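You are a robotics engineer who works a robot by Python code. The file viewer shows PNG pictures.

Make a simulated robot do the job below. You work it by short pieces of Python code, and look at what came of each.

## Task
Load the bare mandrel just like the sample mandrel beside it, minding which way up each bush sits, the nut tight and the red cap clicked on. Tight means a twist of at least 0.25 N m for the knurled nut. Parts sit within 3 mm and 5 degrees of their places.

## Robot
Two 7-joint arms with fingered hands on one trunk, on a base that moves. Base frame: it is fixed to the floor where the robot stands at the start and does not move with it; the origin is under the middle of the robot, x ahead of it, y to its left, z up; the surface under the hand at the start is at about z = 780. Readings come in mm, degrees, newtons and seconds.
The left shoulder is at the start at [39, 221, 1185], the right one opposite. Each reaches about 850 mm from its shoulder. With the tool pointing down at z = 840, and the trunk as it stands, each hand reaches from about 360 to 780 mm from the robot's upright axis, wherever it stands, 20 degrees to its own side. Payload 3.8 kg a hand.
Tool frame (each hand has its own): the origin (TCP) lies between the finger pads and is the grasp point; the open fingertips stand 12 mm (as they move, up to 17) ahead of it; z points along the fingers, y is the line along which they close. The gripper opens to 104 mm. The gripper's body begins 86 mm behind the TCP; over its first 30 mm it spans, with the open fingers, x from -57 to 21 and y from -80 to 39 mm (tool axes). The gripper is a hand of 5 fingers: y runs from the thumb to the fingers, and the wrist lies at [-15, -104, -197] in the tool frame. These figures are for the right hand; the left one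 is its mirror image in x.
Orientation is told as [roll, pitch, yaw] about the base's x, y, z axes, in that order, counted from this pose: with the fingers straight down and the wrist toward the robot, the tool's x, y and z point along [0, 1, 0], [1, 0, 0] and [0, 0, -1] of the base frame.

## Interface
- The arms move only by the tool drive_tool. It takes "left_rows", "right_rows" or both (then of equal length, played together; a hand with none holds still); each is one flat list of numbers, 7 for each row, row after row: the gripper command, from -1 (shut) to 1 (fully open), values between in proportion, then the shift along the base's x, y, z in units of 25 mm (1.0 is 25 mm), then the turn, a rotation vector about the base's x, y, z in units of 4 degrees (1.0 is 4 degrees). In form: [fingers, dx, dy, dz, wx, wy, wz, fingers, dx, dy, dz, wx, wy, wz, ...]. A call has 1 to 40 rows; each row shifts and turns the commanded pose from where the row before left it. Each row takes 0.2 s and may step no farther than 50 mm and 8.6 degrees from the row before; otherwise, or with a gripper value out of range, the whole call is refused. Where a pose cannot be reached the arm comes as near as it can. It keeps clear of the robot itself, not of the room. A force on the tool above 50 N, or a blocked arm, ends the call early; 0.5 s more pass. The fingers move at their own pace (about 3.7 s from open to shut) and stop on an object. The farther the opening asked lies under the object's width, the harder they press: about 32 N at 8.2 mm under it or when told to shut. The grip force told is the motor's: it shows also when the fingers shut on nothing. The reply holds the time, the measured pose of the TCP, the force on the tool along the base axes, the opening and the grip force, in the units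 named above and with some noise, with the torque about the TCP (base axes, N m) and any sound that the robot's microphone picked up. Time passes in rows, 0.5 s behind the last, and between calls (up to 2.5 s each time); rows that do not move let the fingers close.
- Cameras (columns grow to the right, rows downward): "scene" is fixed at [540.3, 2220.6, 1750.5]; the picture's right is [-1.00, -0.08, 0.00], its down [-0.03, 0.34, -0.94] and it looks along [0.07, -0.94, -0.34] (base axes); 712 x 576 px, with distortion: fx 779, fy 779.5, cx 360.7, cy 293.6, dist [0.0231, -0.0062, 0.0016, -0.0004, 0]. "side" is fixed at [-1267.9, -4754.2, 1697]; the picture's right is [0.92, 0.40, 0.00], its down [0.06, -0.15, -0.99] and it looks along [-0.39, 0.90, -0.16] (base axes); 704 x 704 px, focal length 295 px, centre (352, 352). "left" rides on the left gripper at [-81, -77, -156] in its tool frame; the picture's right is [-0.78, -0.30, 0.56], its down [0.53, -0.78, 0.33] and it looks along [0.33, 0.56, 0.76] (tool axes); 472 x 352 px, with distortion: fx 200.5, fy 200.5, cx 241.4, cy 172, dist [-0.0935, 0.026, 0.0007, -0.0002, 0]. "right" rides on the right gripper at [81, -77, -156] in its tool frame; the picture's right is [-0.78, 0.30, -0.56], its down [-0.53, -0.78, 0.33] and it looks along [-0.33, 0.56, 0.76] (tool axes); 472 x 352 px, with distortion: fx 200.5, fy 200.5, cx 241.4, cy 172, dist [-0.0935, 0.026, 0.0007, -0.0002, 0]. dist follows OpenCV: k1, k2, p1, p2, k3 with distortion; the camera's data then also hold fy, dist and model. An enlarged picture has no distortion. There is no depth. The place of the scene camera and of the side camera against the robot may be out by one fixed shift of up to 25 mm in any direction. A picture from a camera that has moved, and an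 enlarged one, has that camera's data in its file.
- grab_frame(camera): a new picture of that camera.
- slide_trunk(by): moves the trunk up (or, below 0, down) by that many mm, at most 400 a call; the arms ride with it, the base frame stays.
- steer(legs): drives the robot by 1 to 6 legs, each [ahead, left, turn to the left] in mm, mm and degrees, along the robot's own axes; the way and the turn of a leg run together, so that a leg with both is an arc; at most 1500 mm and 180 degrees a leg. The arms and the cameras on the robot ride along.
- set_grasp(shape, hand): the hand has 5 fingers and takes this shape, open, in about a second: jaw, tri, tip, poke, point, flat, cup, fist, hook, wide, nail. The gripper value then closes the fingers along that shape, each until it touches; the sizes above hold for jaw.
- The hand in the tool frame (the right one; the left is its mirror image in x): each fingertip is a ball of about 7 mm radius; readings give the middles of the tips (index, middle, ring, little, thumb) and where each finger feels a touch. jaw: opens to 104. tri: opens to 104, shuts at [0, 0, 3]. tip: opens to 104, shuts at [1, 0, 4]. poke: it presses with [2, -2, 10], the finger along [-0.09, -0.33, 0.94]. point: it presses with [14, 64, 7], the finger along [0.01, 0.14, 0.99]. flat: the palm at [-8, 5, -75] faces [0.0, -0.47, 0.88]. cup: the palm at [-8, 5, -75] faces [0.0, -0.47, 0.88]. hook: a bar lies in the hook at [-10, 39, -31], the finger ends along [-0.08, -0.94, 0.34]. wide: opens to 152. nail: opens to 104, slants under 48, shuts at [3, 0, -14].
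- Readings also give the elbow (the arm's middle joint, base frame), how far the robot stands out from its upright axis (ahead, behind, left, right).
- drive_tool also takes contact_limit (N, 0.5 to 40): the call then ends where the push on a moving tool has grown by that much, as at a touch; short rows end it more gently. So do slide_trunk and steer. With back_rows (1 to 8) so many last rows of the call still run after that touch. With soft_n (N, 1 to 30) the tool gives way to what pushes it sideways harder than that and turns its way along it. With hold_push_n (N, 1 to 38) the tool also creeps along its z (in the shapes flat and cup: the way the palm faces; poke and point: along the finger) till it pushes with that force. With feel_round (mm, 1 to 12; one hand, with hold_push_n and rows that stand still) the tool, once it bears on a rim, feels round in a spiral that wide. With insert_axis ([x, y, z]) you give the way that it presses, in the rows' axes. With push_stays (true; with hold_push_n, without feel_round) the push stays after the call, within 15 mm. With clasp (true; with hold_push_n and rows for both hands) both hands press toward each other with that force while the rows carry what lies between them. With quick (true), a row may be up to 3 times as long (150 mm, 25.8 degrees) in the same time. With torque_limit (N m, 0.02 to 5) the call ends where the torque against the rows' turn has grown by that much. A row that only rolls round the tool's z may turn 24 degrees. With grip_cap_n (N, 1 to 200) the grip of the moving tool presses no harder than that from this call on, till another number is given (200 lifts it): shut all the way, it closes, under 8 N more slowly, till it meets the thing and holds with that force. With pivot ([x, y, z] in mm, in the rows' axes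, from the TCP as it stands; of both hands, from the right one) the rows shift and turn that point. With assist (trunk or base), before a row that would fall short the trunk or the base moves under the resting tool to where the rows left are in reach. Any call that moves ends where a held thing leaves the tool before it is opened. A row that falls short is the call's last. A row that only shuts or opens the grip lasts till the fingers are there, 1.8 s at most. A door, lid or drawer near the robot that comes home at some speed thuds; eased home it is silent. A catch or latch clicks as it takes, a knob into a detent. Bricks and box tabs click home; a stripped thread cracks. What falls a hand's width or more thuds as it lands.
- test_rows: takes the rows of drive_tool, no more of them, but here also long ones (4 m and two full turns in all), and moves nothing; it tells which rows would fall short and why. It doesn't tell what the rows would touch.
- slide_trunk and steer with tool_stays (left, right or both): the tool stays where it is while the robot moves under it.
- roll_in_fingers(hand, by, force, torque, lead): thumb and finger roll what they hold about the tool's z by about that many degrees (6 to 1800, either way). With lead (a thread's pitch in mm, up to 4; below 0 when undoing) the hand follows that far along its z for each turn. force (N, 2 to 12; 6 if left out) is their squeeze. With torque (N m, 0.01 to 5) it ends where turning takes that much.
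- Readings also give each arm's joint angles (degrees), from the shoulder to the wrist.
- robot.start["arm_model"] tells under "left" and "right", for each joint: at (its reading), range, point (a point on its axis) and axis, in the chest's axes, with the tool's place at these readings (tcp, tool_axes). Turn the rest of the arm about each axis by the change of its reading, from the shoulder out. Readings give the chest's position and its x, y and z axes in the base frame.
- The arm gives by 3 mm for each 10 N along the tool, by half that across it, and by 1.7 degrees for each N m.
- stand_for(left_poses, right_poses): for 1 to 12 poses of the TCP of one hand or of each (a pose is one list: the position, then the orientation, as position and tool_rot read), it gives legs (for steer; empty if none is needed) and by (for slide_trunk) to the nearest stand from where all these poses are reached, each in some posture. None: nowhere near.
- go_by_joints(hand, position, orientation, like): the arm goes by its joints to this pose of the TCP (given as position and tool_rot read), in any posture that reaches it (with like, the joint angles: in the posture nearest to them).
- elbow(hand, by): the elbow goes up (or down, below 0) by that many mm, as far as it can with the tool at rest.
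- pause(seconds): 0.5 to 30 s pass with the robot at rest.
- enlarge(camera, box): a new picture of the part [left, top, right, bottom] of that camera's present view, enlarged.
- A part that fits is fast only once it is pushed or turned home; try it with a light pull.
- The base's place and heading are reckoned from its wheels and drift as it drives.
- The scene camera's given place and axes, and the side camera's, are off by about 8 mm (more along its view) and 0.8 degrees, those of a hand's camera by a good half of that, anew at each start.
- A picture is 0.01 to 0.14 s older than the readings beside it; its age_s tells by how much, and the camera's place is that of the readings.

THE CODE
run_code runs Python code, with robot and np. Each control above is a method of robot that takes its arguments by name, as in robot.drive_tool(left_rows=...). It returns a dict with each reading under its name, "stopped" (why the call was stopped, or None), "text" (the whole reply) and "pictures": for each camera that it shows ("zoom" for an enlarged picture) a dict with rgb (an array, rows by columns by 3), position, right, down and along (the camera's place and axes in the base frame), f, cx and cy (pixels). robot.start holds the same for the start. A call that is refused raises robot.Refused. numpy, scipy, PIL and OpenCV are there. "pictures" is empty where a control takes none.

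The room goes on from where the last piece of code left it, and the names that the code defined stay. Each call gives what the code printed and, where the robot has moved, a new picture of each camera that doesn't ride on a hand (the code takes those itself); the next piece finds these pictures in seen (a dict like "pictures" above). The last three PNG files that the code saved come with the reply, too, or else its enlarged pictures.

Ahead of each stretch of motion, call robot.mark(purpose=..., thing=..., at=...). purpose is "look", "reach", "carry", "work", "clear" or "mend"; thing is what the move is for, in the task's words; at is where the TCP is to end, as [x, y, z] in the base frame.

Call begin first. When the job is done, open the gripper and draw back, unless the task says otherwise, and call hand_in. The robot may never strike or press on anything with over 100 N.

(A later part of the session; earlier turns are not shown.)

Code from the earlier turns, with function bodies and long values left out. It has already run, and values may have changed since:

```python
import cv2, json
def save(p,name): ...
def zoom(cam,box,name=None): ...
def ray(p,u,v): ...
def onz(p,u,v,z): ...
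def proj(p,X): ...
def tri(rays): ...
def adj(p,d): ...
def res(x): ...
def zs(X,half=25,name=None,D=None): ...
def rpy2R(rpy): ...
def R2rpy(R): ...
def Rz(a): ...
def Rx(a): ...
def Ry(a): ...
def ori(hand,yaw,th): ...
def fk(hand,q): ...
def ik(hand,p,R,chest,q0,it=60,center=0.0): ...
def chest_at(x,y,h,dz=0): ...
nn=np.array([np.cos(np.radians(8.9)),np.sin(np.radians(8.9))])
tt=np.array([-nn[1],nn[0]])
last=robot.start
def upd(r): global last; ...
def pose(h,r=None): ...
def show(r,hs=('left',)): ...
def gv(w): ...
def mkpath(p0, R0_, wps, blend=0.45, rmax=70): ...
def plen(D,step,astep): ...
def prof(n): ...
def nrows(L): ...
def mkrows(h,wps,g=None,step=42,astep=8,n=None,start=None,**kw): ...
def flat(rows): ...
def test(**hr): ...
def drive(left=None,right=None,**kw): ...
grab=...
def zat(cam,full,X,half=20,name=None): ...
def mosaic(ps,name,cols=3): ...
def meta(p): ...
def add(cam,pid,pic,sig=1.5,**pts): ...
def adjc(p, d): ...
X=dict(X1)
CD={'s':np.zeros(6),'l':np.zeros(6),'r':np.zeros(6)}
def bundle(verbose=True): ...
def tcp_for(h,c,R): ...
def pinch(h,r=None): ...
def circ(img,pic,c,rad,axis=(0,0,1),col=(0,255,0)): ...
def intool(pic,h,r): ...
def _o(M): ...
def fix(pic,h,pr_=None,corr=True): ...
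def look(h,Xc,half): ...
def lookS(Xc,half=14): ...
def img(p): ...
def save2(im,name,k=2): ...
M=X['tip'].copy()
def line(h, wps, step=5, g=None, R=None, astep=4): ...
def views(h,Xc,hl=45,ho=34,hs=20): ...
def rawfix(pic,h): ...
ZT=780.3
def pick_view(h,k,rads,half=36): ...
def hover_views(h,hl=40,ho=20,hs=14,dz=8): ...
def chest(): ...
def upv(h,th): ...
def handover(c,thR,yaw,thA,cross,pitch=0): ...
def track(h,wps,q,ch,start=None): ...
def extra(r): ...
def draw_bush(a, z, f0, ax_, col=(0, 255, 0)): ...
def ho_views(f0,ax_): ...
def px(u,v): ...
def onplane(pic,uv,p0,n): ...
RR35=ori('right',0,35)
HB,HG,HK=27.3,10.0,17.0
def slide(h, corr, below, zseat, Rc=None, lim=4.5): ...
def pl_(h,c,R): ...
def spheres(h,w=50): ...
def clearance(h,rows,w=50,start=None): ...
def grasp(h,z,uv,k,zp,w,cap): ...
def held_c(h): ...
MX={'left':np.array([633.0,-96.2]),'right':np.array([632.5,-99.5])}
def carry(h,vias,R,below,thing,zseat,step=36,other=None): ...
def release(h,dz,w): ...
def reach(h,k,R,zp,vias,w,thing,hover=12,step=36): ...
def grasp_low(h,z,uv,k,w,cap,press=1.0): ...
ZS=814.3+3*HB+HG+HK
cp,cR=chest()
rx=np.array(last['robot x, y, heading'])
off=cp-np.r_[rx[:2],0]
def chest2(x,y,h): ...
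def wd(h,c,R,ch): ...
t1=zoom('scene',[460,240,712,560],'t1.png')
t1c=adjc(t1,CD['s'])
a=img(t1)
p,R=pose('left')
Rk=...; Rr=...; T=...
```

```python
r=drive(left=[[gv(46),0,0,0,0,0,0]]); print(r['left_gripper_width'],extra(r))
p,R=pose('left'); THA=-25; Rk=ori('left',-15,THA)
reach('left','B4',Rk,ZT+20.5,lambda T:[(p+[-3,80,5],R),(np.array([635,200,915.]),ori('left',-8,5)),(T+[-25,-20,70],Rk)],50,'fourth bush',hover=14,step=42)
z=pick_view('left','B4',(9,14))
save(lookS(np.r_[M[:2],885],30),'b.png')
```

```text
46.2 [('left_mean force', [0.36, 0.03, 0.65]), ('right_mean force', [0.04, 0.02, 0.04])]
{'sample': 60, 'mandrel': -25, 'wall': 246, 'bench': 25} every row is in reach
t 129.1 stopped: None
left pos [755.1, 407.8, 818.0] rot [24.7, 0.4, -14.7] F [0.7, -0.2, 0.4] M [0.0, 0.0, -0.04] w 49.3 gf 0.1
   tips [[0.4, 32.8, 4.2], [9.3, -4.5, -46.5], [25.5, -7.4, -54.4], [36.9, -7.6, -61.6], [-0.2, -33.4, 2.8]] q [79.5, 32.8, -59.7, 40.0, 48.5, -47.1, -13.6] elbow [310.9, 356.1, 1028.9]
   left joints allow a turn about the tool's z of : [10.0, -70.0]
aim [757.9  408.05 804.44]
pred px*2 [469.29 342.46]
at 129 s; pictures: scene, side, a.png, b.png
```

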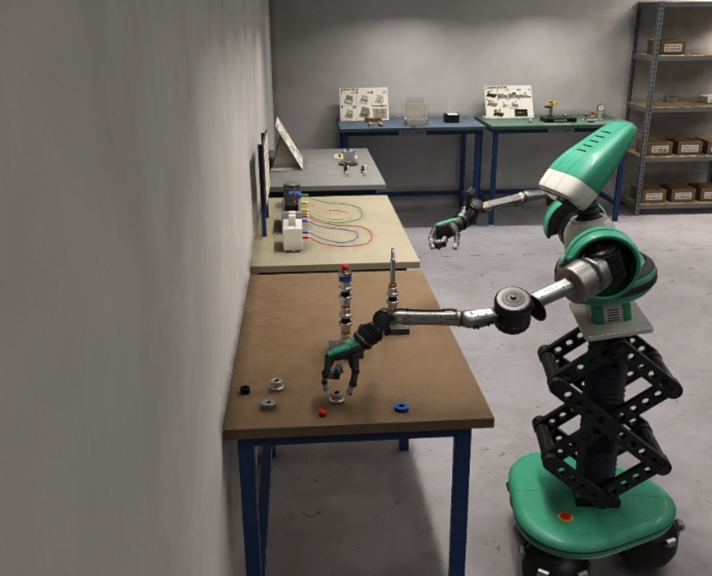

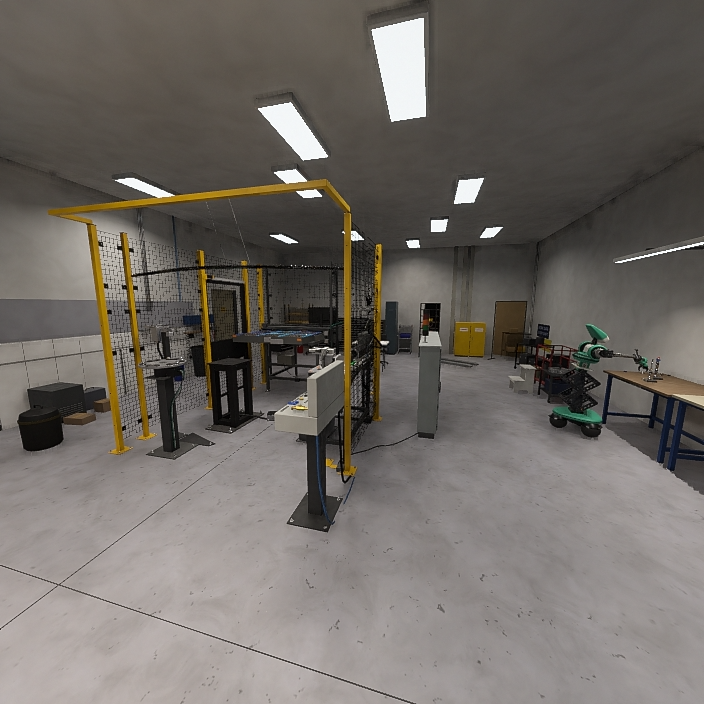

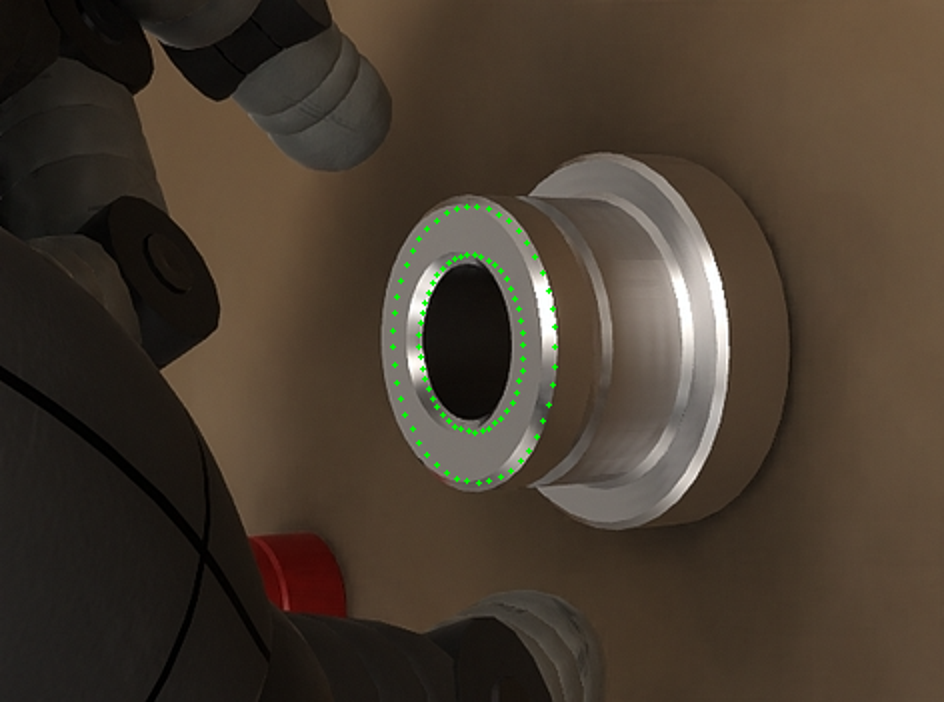

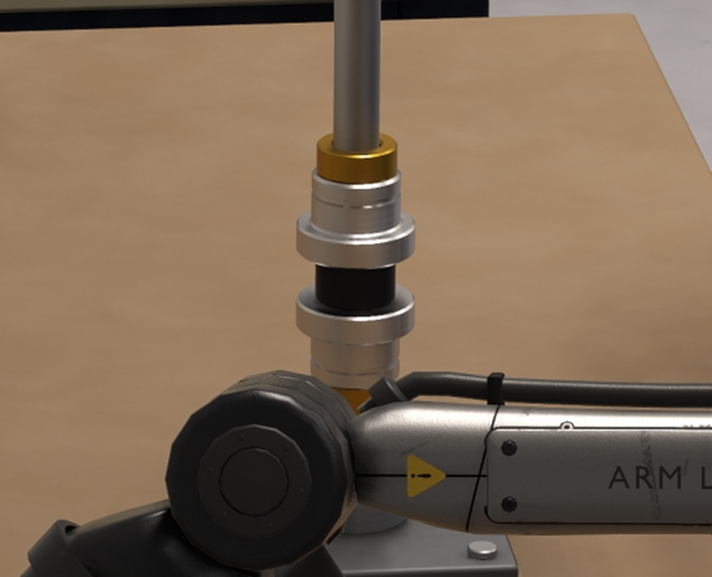

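```python
b_=grasp('left',z,(463,340),'B4',ZT+21,42,15); zpick=pinch('left')[2]-ZT-0.5; print('pinch over face',zpick)
L,Rr,ax=handover([505,-40,1110],90,0,THA,50)
p,R=pose('left')
wl=[(p+[-15,0,80],R),L]; wr=[(Rr[0]-ax*30,Rr[1])]
rl=mkrows('left',wl,step=38,astep=7.5); rr=mkrows('right',wr,n=len(rl),g=gv(56))
tx=test(left=rl,right=rr); c=clearance('left',rl,30); print(len(rl),tx.split('\n')[0],c); assert tx.startswith('every') and c['sample']>30 and c['mandrel']>25
robot.mark(purpose='carry',thing='fourth bush, turned flange up by handing it to the right hand',at=L[0].tolist())
r=drive(left=rl,right=rr); show(r,('left','right')); print(L[0],wr[0][0])
p,R=pose('left'); axl=R@upv('left',THA); f0=pinch('left')-axl*zpick
V=ho_views(f0,axl); zs_=lookS(f0,14); a=img(zs_); draw_bush(a,zs_,f0,axl); save2(a,'c.png',1)
```

```text
seen [758.65 409.41 807.58] corr [  3.11   1.01 -13.05]
t 132.3 stopped: None
left pos [759.2, 407.9, 803.0] rot [24.7, 0.4, -14.7] F [0.2, 0.4, -0.4] M [0.01, 0.0, 0.01] w 24.5 gf 14.6
   tips [[0.2, 20.4, 3.7], [8.9, -2.8, -57.6], [24.9, -6.6, -63.6], [36.9, -6.2, -69.4], [0.2, -18.0, 3.3]] q [79.5, 30.2, -59.5, 35.1, 48.9, -44.6, -15.7] elbow [316.5, 345.1, 1022.9]
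   left_touch : [[0.2, 16.1, 4.6], None, None, None, [-1.0, -13.6, 3.2]]
   left joints allow a turn about the tool's z of : [10.0, -60.0]
pinch over face 18.55128468413909
22 every row is in reach {'sample': 94, 'mandrel': 112, 'wall': 245, 'bench': 14}
t 137.2 stopped: None
left pos [507.7, -24.7, 1099.9] rot [-111.9, 38.6, -34.2] F [-1.0, 0.6, -1.3] M [0.02, -0.02, -0.02] w 24.4 gf 15.3
   tips [[0.2, 20.4, 3.7], [9.1, -1.7, -58.8], [25.2, -4.6, -64.9], [36.9, -6.2, -69.4], [0.9, -16.9, 3.1]] q [52.6, 30.3, -28.2, 103.2, 104.8, -59.4, 89.6] elbow [254.4, 355.9, 935.8]
right pos [503.9, -67.6, 1126.2] rot [89.8, -0.1, 0.2] F [-0.7, 0.5, -0.2] M [0.03, -0.01, 0.01] w 55.9 gf 0.1
   tips [[0.0, 35.4, 4.0], [-8.5, -2.9, -45.9], [-24.8, -7.2, -56.0], [-35.7, -8.9, -61.7], [-0.1, -36.2, 2.6]] q [61.8, 70.6, -47.3, 124.9, -76.2, 12.2, -110.4] elbow [167.8, -490.0, 1049.5]
   left_touch : [[0.5, 16.1, 4.3], None, None, None, [1.5, -12.0, 2.5]]
   left joints allow a turn about the tool's z of : [170.0, -110.0]
   right joints allow a turn about the tool's z of : [350.0, 0.0]
[ 505.35  -23.93 1099.58] [ 504.7   -68.17 1126.31]
a.png face [567.59 347.79] neck end [360.19 352.78]
b.png face [470.3  316.38] neck end [471.78 392.03]
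at 137 s; pictures: scene, side, a.png, b.png, c.png
```

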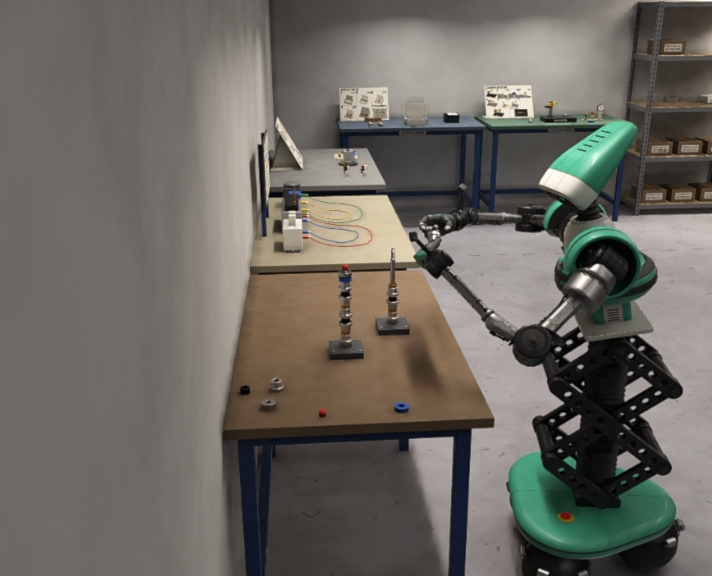

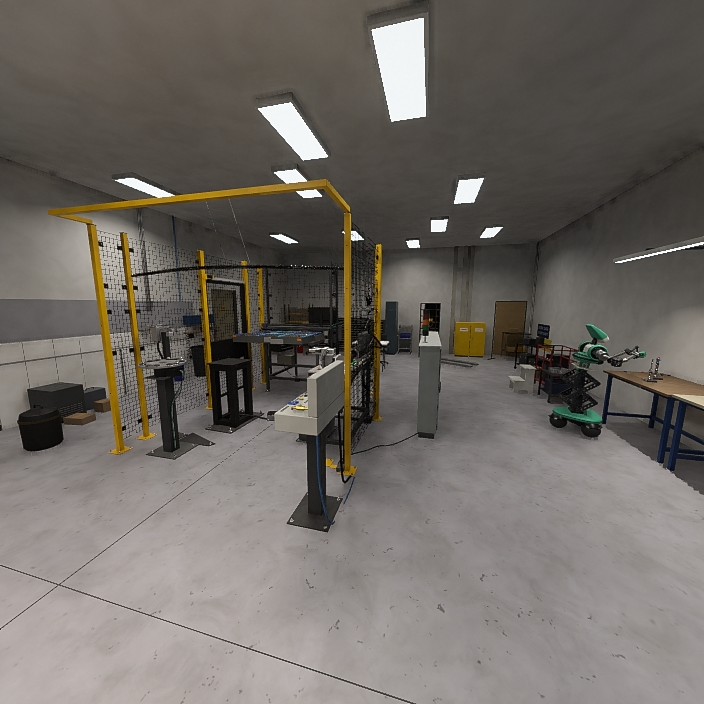

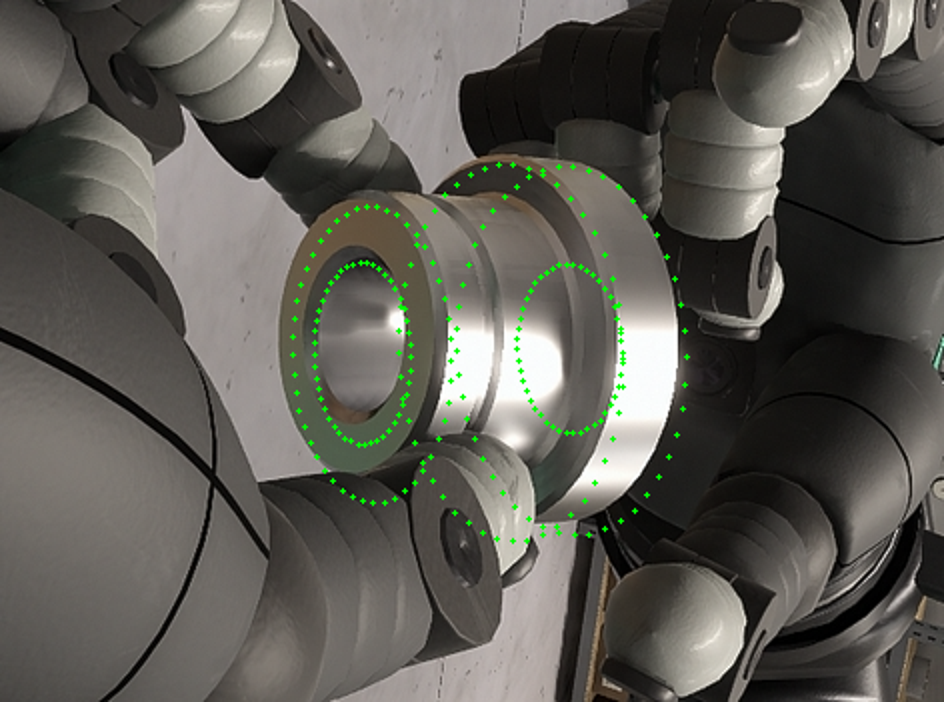

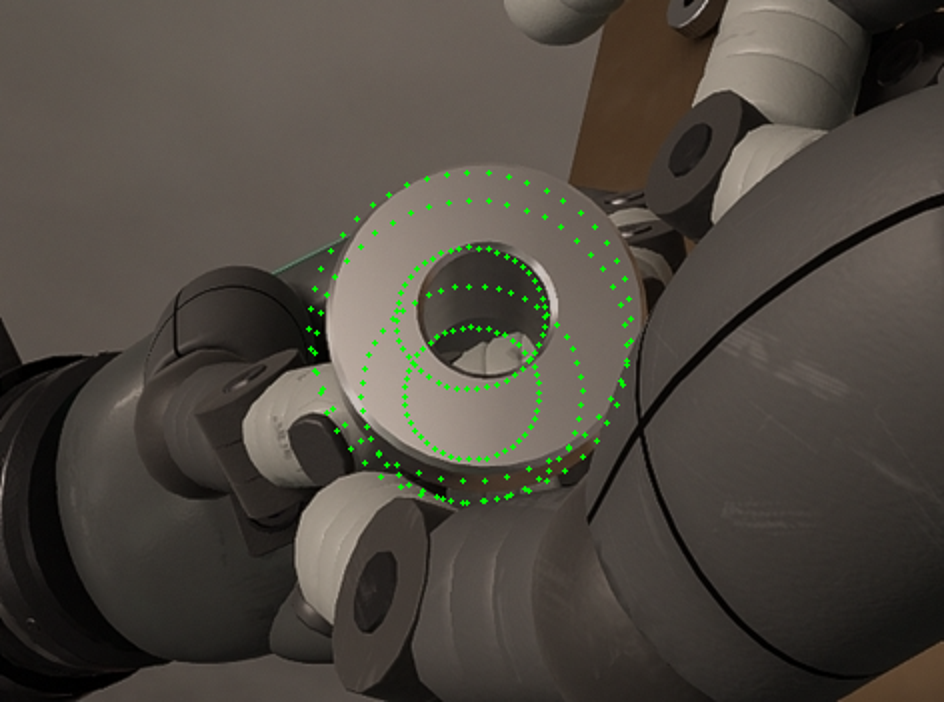

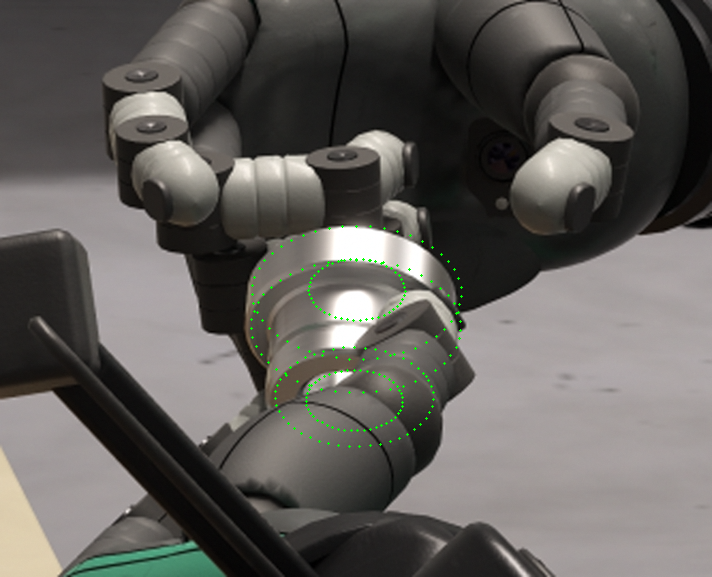

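```python
f0=f0+axl*0.8
fR=onplane(V[1],px(487,308),f0,axl)-[1.8,0,0]; print(fR-f0)
T=tcp_for('right',fR+axl*4.6,Rr[1])
robot.mark(purpose='reach',thing="fourth bush's flange",at=T.tolist())
r=drive(right=line('right',[T-axl*16,T],step=5,g=gv(52),R=Rr[1]),contact_limit=4); show(r,('left','right')); print(T)
pR,RR=pose('right'); axr=-RR@upv('right',35)
print('right pinch depth on flange',(pinch('right')-f0)@axl,'off',pinch('right')-fR-axl*((pinch('right')-fR)@axl))
V=ho_views(pinch('right')-4.8*axr,axr)
save(lookS(f0,14),'c.png')
```

```text
[ 0.18 -0.89 -1.25]
t 139.4 stopped: None
left pos [507.5, -24.5, 1100.4] rot [-111.7, 38.6, -34.3] F [0.5, -0.1, -0.8] M [0.02, -0.03, -0.02] w 24.9 gf 15.1
   tips [[0.2, 20.4, 3.7], [9.1, -1.7, -58.8], [25.2, -4.6, -64.9], [36.9, -6.2, -69.4], [-1.2, -18.5, 2.9]] q [52.6, 30.3, -28.2, 103.3, 104.8, -59.5, 89.7] elbow [255.4, 356.4, 932.8]
right pos [507.2, -43.8, 1105.4] rot [90.1, 0.2, -0.1] F [-0.1, 0.2, 0.5] M [-0.02, -0.03, 0.03] w 51.4 gf 0.1
   tips [[-0.5, 32.5, 3.1], [-8.5, -2.9, -45.9], [-24.8, -7.2, -56.0], [-35.7, -8.9, -61.7], [-0.1, -33.8, 2.9]] q [64.4, 67.2, -53.9, 124.9, -97.9, 9.2, -91.7] elbow [181.7, -479.4, 1042.9]
   left_touch : [[0.6, 15.7, 4.6], None, None, None, [-0.4, -13.0, 3.7]]
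   right joints allow a turn about the tool's z of : [360.0, -160.0]
[ 507.11  -43.37 1106.77]
right pinch depth on flange 5.008028694132122 off [ 0.1  -0.78 -1.12]
a.png face [565.88 342.61] neck end [357.3  349.02]
b.png face [473.11 305.78] neck end [477.22 401.85]
at 139 s; pictures: scene, side, a.png, b.png, c.png
```

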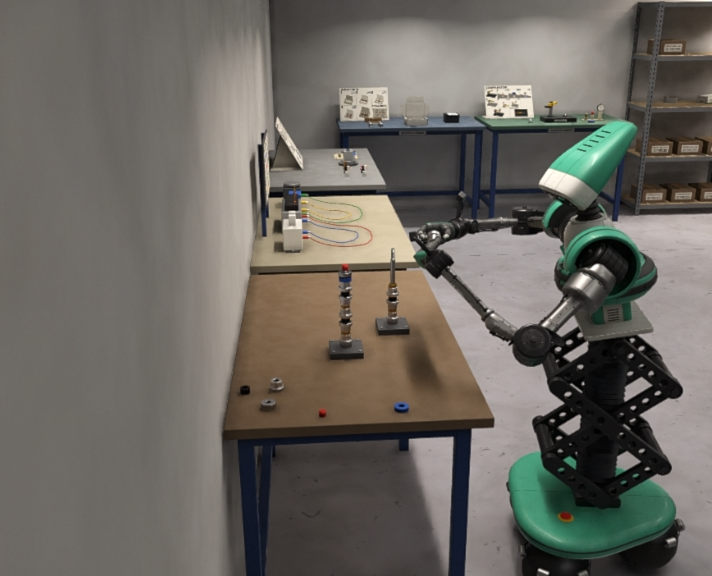

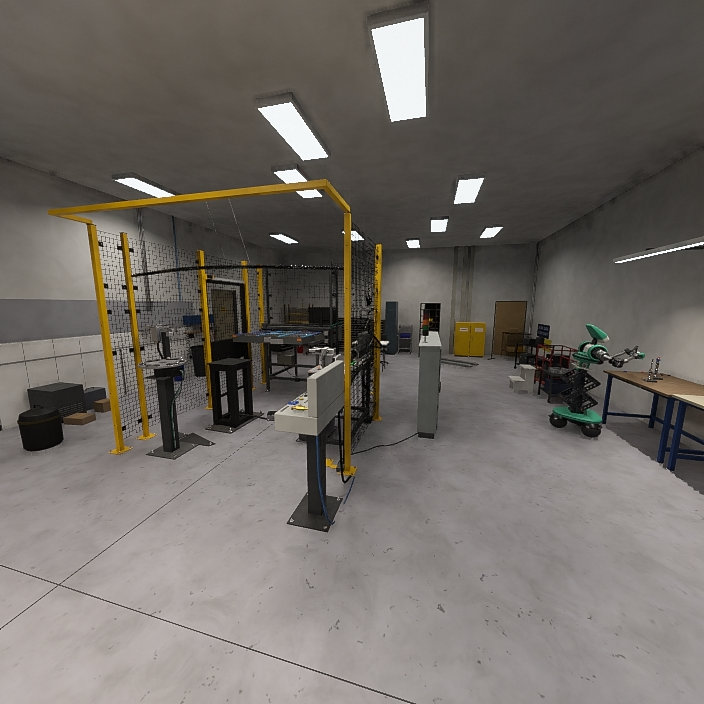

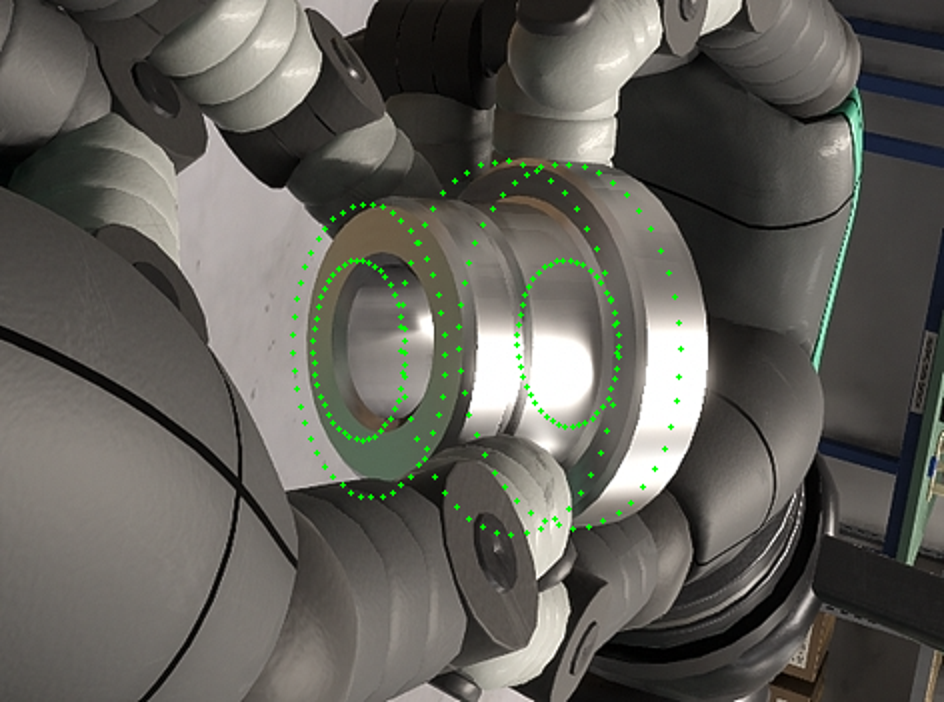

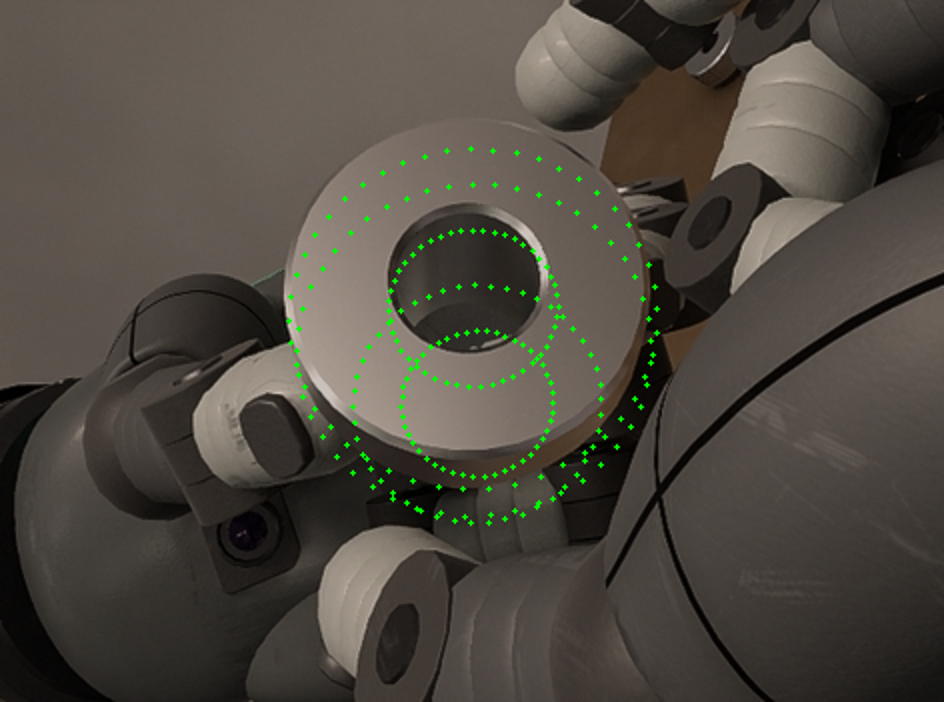

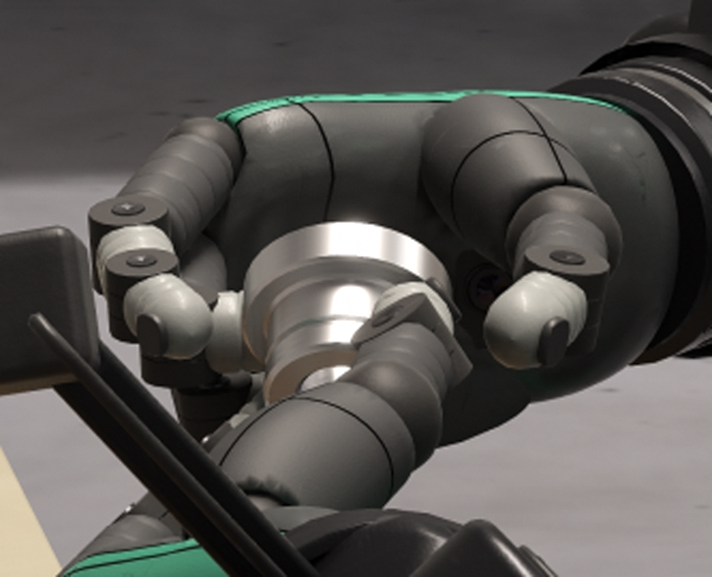

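```python
d=-axl*2.2+[0.3,0,0]
r=drive(right=[[gv(47),*(d/25),0,0,0],[gv(47),0,0,0,0,0,0],[-1,0,0,0,0,0,0]],grip_cap_n=14); show(r,('right',))
t=r.get('right_touch'); assert t and t[0] and t[4] and r['right_grip_force']>11 and abs(t[0][1]-t[4][1]-39)<2.5 and abs(t[0][2]-3.5)<2.2 and abs(t[4][2]-3)<2.2
p,R=pose('left')
robot.mark(purpose='clear',thing='fourth bush',at=(p+axl*30).tolist())
r=drive(left=np.vstack([[[gv(42),0,0,0,0,0,0]],line('left',[p+axl*28],step=10,g=gv(42))])); show(r,('right',))
assert r['right_gripper_width']>30
MX['right']=np.array([632.6,-98.8]); T=np.r_[MX['right']-(RR35@held_c('right'))[:2],M[2]+12+25.8]
ZS=814.3+3*HB+2*HG+HK
robot.mark(purpose='carry',thing='fourth bush, flange up',at=[T[0],T[1],ZS+26])
p,R=pose('left')
wl=[(p+axl*40,R),(np.array([490,170,1040.]),ori('left',0,62))]; wr=[(T+[-25,0,42],ori('right',0,48)),(T,RR35)]
n=max(len(mkrows('left',wl)),len(mkrows('right',wr,step=25,astep=6)))
rl=mkrows('left',wl,n=n); rr=mkrows('right',wr,step=25,astep=6,n=n)
tx=test(left=rl,right=rr); print(tx.split('\n')[0],clearance('right',rr[:-3],36)); assert tx.startswith('every') and clearance('right',rr[:-3],36)['mandrel']>8
r=drive(left=rl,right=rr); show(r,('right',)); print(T)
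V=hover_views('right',hl=45,ho=22,dz=15)
```

```text
t 141.3 stopped: None
right pos [508.7, -44.4, 1107.1] rot [90.1, 0.2, -0.1] F [0.1, -0.2, 0.0] M [-0.01, -0.02, 0.03] w 35.2 gf 14.2
   tips [[-0.6, 23.1, 4.0], [-8.1, -3.4, -51.5], [-24.9, -7.2, -60.2], [-35.3, -7.9, -65.3], [-0.3, -25.3, 1.6]] q [64.9, 67.5, -54.0, 124.8, -96.0, 9.3, -93.1] elbow [181.6, -482.6, 1044.4]
   left_mean force : [-0.09, 0.06, -0.91]
   left_touch : [[-0.4, 15.4, 4.4], None, None, None, [-0.2, -13.0, 3.1]]
   right_mean force : [0.07, -0.14, 0.07]
   right_touch : [[0.8, 19.6, 3.5], None, None, None, [0.6, -20.3, 3.3]]
   right joints allow a turn about the tool's z of : [360.0, 0.0]
t 143.4 stopped: None
right pos [508.6, -44.2, 1107.0] rot [90.1, 0.1, -0.1] F [-0.2, 0.3, -0.7] M [-0.01, -0.02, 0.03] w 33.8 gf 14.1
   tips [[-0.6, 23.1, 4.0], [-7.7, -2.1, -58.9], [-25.5, -5.1, -65.5], [-37.1, -5.4, -70.8], [-1.7, -25.2, 3.0]] q [64.9, 67.5, -54.0, 124.8, -95.9, 9.3, -93.3] elbow [181.6, -482.6, 1044.4]
   right_touch : [[1.1, 19.0, 4.5], None, None, None, [0.8, -19.6, 3.8]]
   left joints allow a turn about the tool's z of : [170.0, -100.0]
every row is in reach {'sample': 208, 'mandrel': 40, 'wall': 465, 'bench': 256}
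t 146.3 stopped: None
right pos [633.7, -102.0, 1090.1] rot [35.2, -0.2, 0.0] F [0.5, -0.8, -1.1] M [-0.01, 0.01, -0.03] w 33.8 gf 14.5
   tips [[-0.6, 23.1, 4.0], [-7.7, -2.1, -58.9], [-24.9, -4.0, -66.2], [-37.1, -5.4, -70.8], [1.8, -24.3, 2.6]] q [97.3, 45.1, -63.2, 89.0, -97.6, 65.0, -125.3] elbow [289.2, -410.8, 1105.6]
   right_touch : [[1.2, 18.8, 5.0], None, None, None, [1.8, -18.8, 2.1]]
   left joints allow a turn about the tool's z of : [190.0, -140.0]
   right joints allow a turn about the tool's z of : [100.0, -30.0]
[ 632.85 -101.46 1088.94]
px per mm for +x,+y: [ 2.23 -6.28] [-6.57 -1.98] +z [-0.18 -2.73]
px per mm for +x,+y: [-4.38 -5.03] [-4.52 -1.18] +z [ 5.81 -5.83]
px per mm for +x,+y: [-5.04 -0.09] [-0.22  1.42] +z [ 0.04 -4.85]
at 146 s; pictures: scene, side, a.png, b.png, c.png
```

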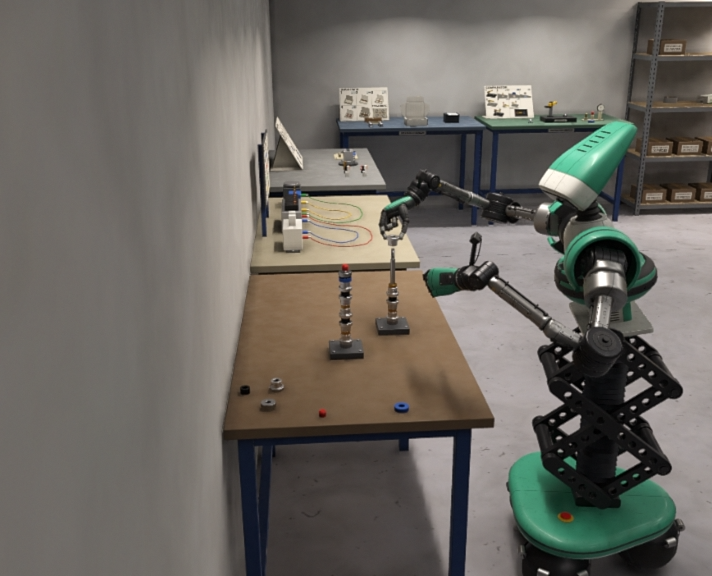

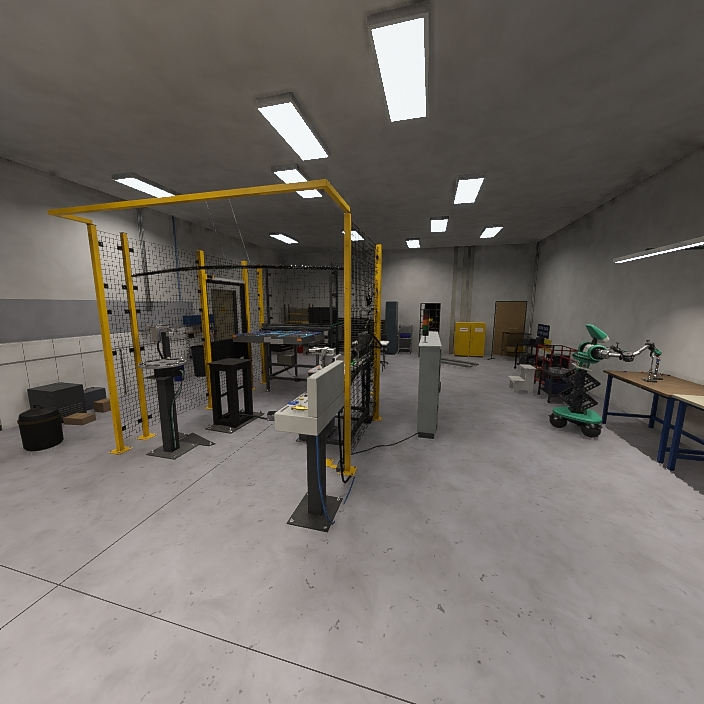

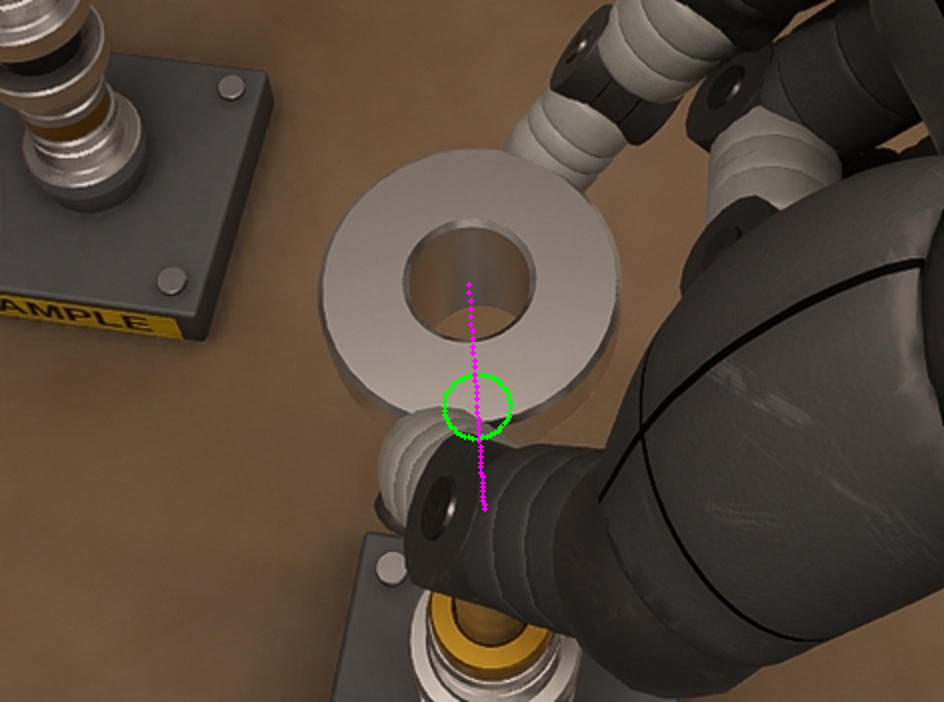

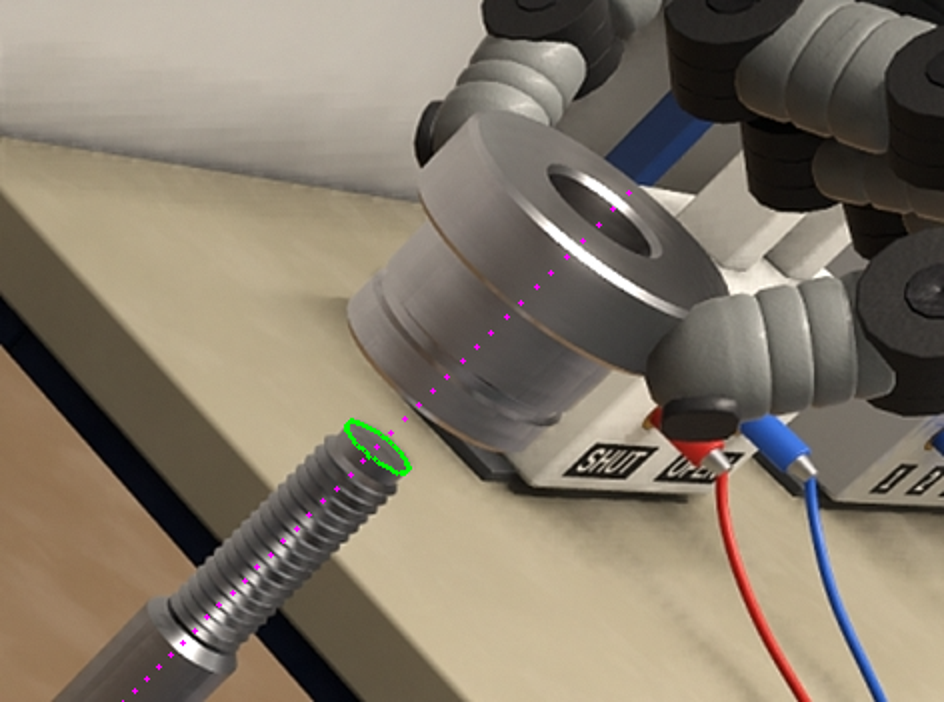

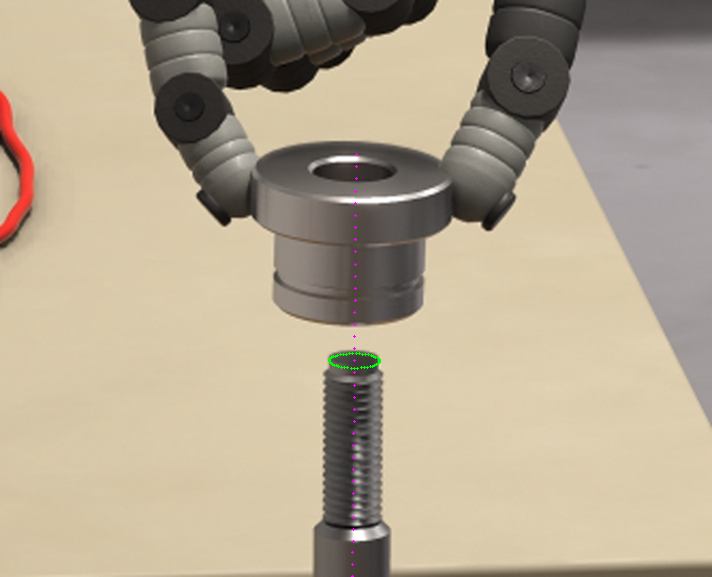

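```python
r=slide('right',(-1.2,-0.2),26.8,ZS-1)
V=views('right',pinch('right'))
```

```text
t 149.2 stopped: None
right pos [631.6, -102.3, 1034.8] rot [35.3, -0.2, 0.0] F [2.0, 0.5, -0.3] M [0.04, 0.0, -0.05] w 33.4 gf 14.3
   tips [[-0.6, 23.1, 4.0], [-7.7, -2.1, -58.9], [-24.9, -4.0, -66.2], [-37.1, -5.4, -70.8], [0.3, -23.6, 3.1]] q [91.4, 48.0, -64.7, 93.2, -100.5, 59.2, -124.4] elbow [277.4, -419.2, 1083.5]
   right_touch : [[0.9, 19.4, 5.1], None, None, None, [0.3, -19.4, 2.7]]
   right joints allow a turn about the tool's z of : [110.0, -30.0]
t 151.3 stopped: None
right pos [632.5, -102.7, 961.7] rot [35.4, -0.4, -0.1] F [-0.2, -0.7, 3.4] M [0.02, 0.01, -0.02] w 33.4 gf 13.7
   tips [[0.7, 24.1, 4.4], [-7.7, -2.1, -58.9], [-24.9, -4.0, -66.2], [-37.1, -5.4, -70.8], [1.1, -23.6, 2.2]] q [84.7, 49.7, -68.6, 94.7, -104.4, 50.3, -124.3] elbow [267.7, -427.2, 1061.3]
   right_touch : [[1.1, 20.1, 5.3], None, None, None, [1.8, -18.6, 3.3]]
   right joints allow a turn about the tool's z of : [120.0, -20.0]
at 151 s; pictures: scene, side, v.png
```

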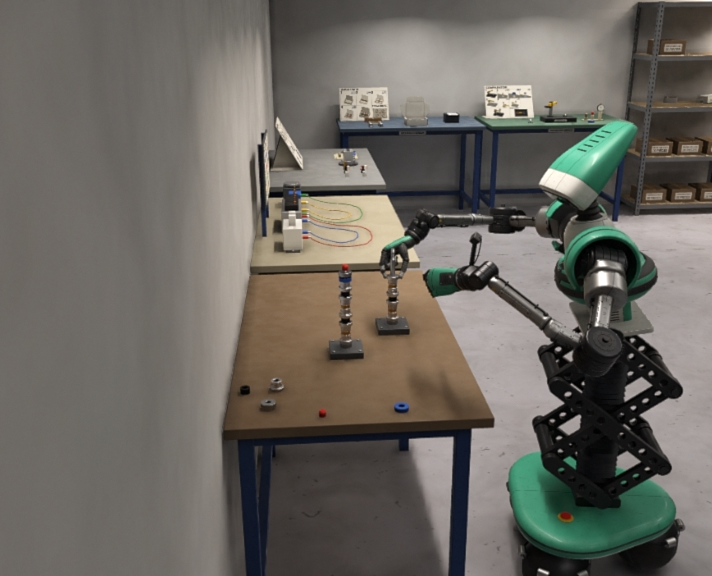

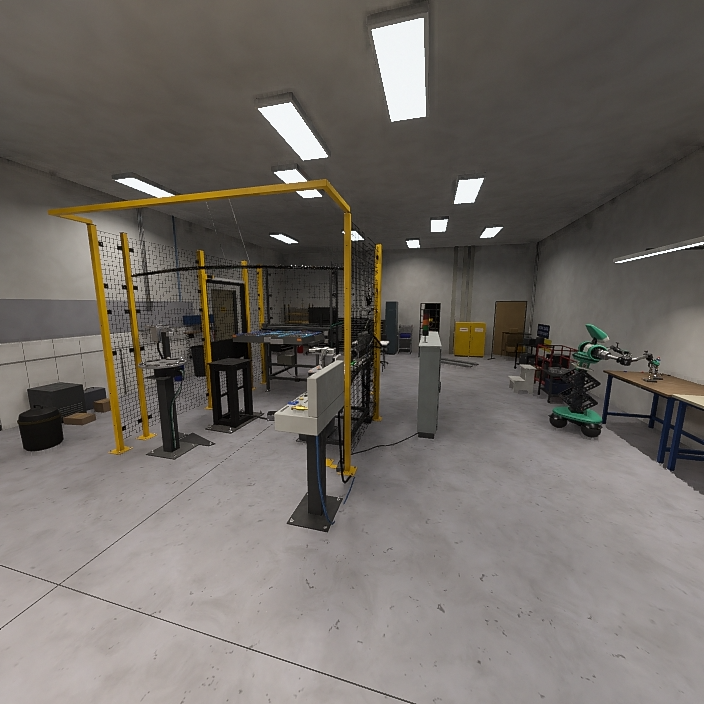

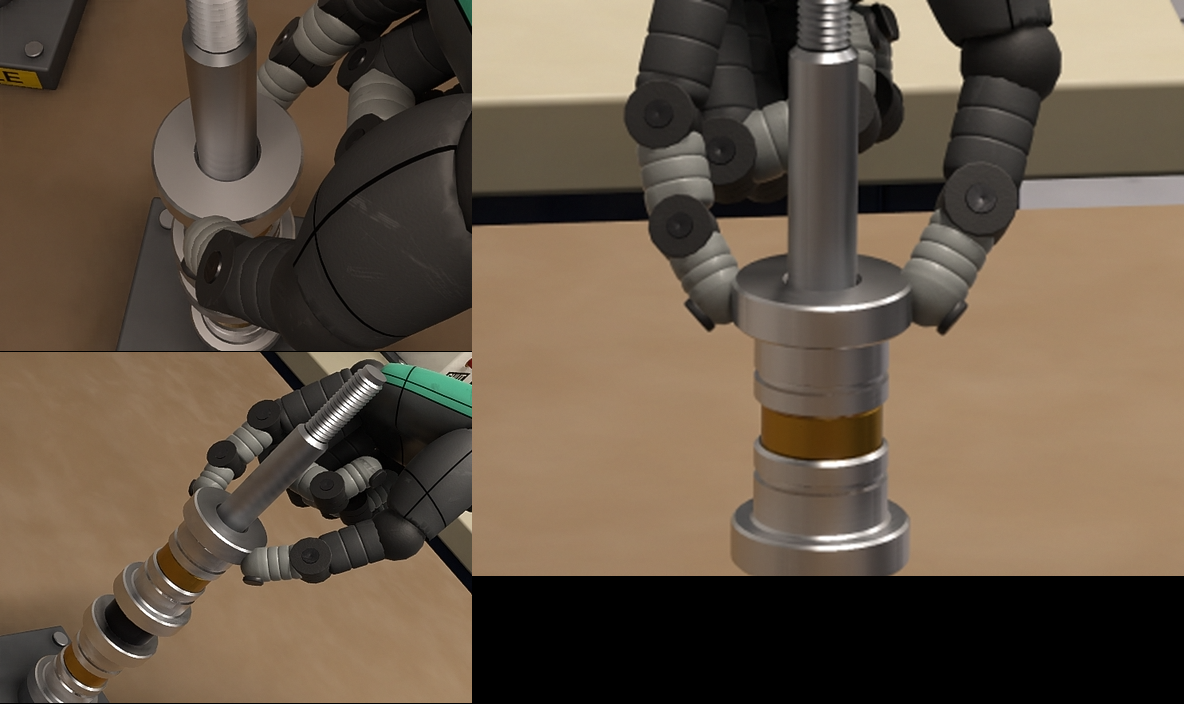

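```python
r=drive(right=[[gv(56),0,0,0,0,0,0]]); print(r['right_gripper_width'],extra(r))
p,R=pose('right'); RW=(np.array([425,-178,1045.]),ori('right',0,60))
robot.mark(purpose='clear',thing='fourth bush',at=RW[0].tolist())
rr=mkrows('right',[(p+[-3,-80,10],R),RW],step=36,rmax=36); rl=mkrows('left',[(np.array([490,405,1045.]),ori('left',45,35))],n=len(rr))
tx=test(left=rl,right=rr); print(tx.split('\n')[0],clearance('right',rr[2:],56,start=(p+rr[:2,1:4].sum(0)*25,R))); assert tx.startswith('every')
r=drive(left=rl,right=rr); show(r,('left','right')); print(r['stands out'])
robot.mark(purpose='reach',thing='second black spacer',at=[1008,377,795])
r=upd(robot.steer(legs=[[164,68,-20]])); show(r,('left','right')); print(r['robot x, y, heading'],r['chest position'],r['stands out'])
```

```text
56.8 [('left_mean force', [-0.04, 0.13, -0.01]), ('right_mean force', [0.23, -0.02, 0.8])]
every row is in reach {'sample': 232, 'mandrel': 16, 'wall': 448, 'bench': 175}
t 156.2 stopped: None
left pos [488.9, 405.0, 1045.0] rot [-34.7, 0.0, 45.2] F [-0.3, 0.9, -0.2] M [0.0, 0.03, -0.02] w 42.7 gf 0.0
   tips [[0.0, 27.5, 4.1], [8.7, -3.4, -46.8], [26.1, -7.2, -55.2], [37.7, -8.1, -62.6], [-0.6, -29.1, 2.8]] q [-0.5, 67.6, 40.3, 124.6, 62.7, -81.3, 74.5] elbow [66.7, 498.4, 1012.5]
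right pos [422.4, -177.2, 1044.1] rot [60.0, 0.6, 0.1] F [-0.5, 0.1, 0.6] M [0.01, -0.01, 0.01] w 56.8 gf 0.0
   tips [[-0.7, 35.0, 4.0], [-7.8, -3.3, -48.9], [-24.7, -7.1, -55.6], [-36.1, -7.9, -62.0], [0.6, -35.7, 2.9]] q [74.3, 104.0, -61.7, 135.8, -49.2, 26.3, -147.0] elbow [28.8, -512.8, 1143.9]
   left joints allow a turn about the tool's z of : [220.0, -140.0]
   right joints allow a turn about the tool's z of : [360.0, 0.0]
[523.0, 316.0, 569.0, 581.0]
t 158.5 stopped: None
left pos [769.3, 249.5, 1045.0] rot [-34.8, 0.1, 24.9] F [-0.3, -0.5, 0.2] M [-0.01, 0.01, -0.02] w 42.7 gf 0.0
   tips [[0.0, 27.5, 4.1], [8.7, -3.4, -46.8], [26.1, -7.2, -55.2], [37.7, -8.1, -62.6], [-0.6, -29.1, 2.8]] q [-0.5, 67.6, 40.3, 124.6, 62.6, -81.3, 74.5] elbow [407.1, 481.1, 1013.9]
right pos [506.5, -275.0, 1044.0] rot [60.0, 0.6, -20.1] F [-1.3, 0.0, -0.3] M [0.01, -0.02, 0.0] w 56.8 gf 0.0
   tips [[-0.7, 35.0, 4.0], [-7.8, -3.3, -48.9], [-24.7, -7.1, -55.6], [-36.1, -7.9, -62.0], [0.6, -35.7, 2.9]] q [74.3, 103.9, -61.7, 135.8, -49.3, 26.4, -147.0] elbow [21.7, -451.7, 1141.7]
[174.2, 37.8, -20.2] [193.3, 30.3, 1117.7] [524.0, 366.0, 569.0, 581.0]
at 158 s; pictures: scene, side
```

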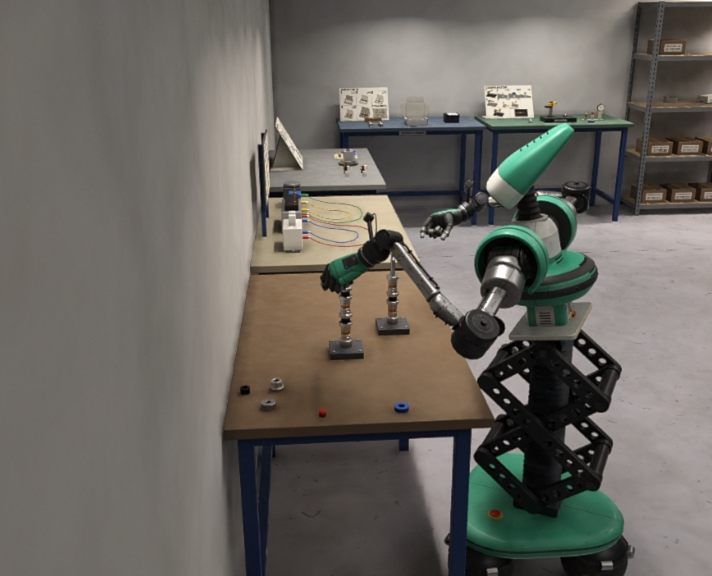

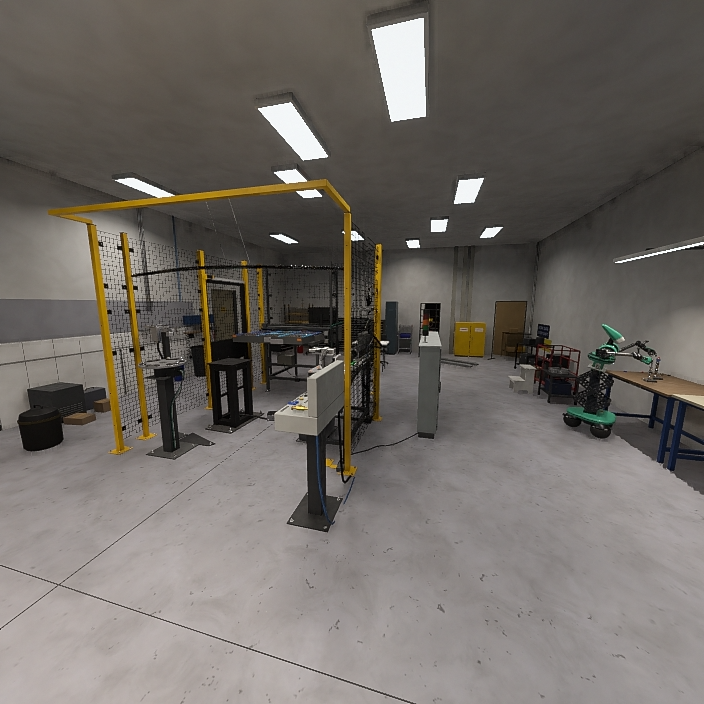

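```python
Z=[look('left',X['K2'],22),look('left',X['B5'],22),look('left',X['stop'],25),look('right',M,22),look('right',X['stop'],22),fix(grab('left'),'left')]
ims=[]
for z_ in Z:
    a=img(z_)
    for k,rd in(('K2',9),('B5',9),('nut',6.5),('stop',6.5),('tip',5)): circ(a,z_,X[k],rd)
    ims.append(a)
mosaic(ims,'a.png')
for z_,k in zip(Z,('K2','B5','stop','tip','stop')): print(k,proj(z_,X[k]))
```

```text
K2 [236.02 178.86]
B5 [240.08 171.35]
stop [236.19 170.86]
tip [244.1  176.44]
stop [237.65 176.26]
at 158 s; pictures: a.png
```

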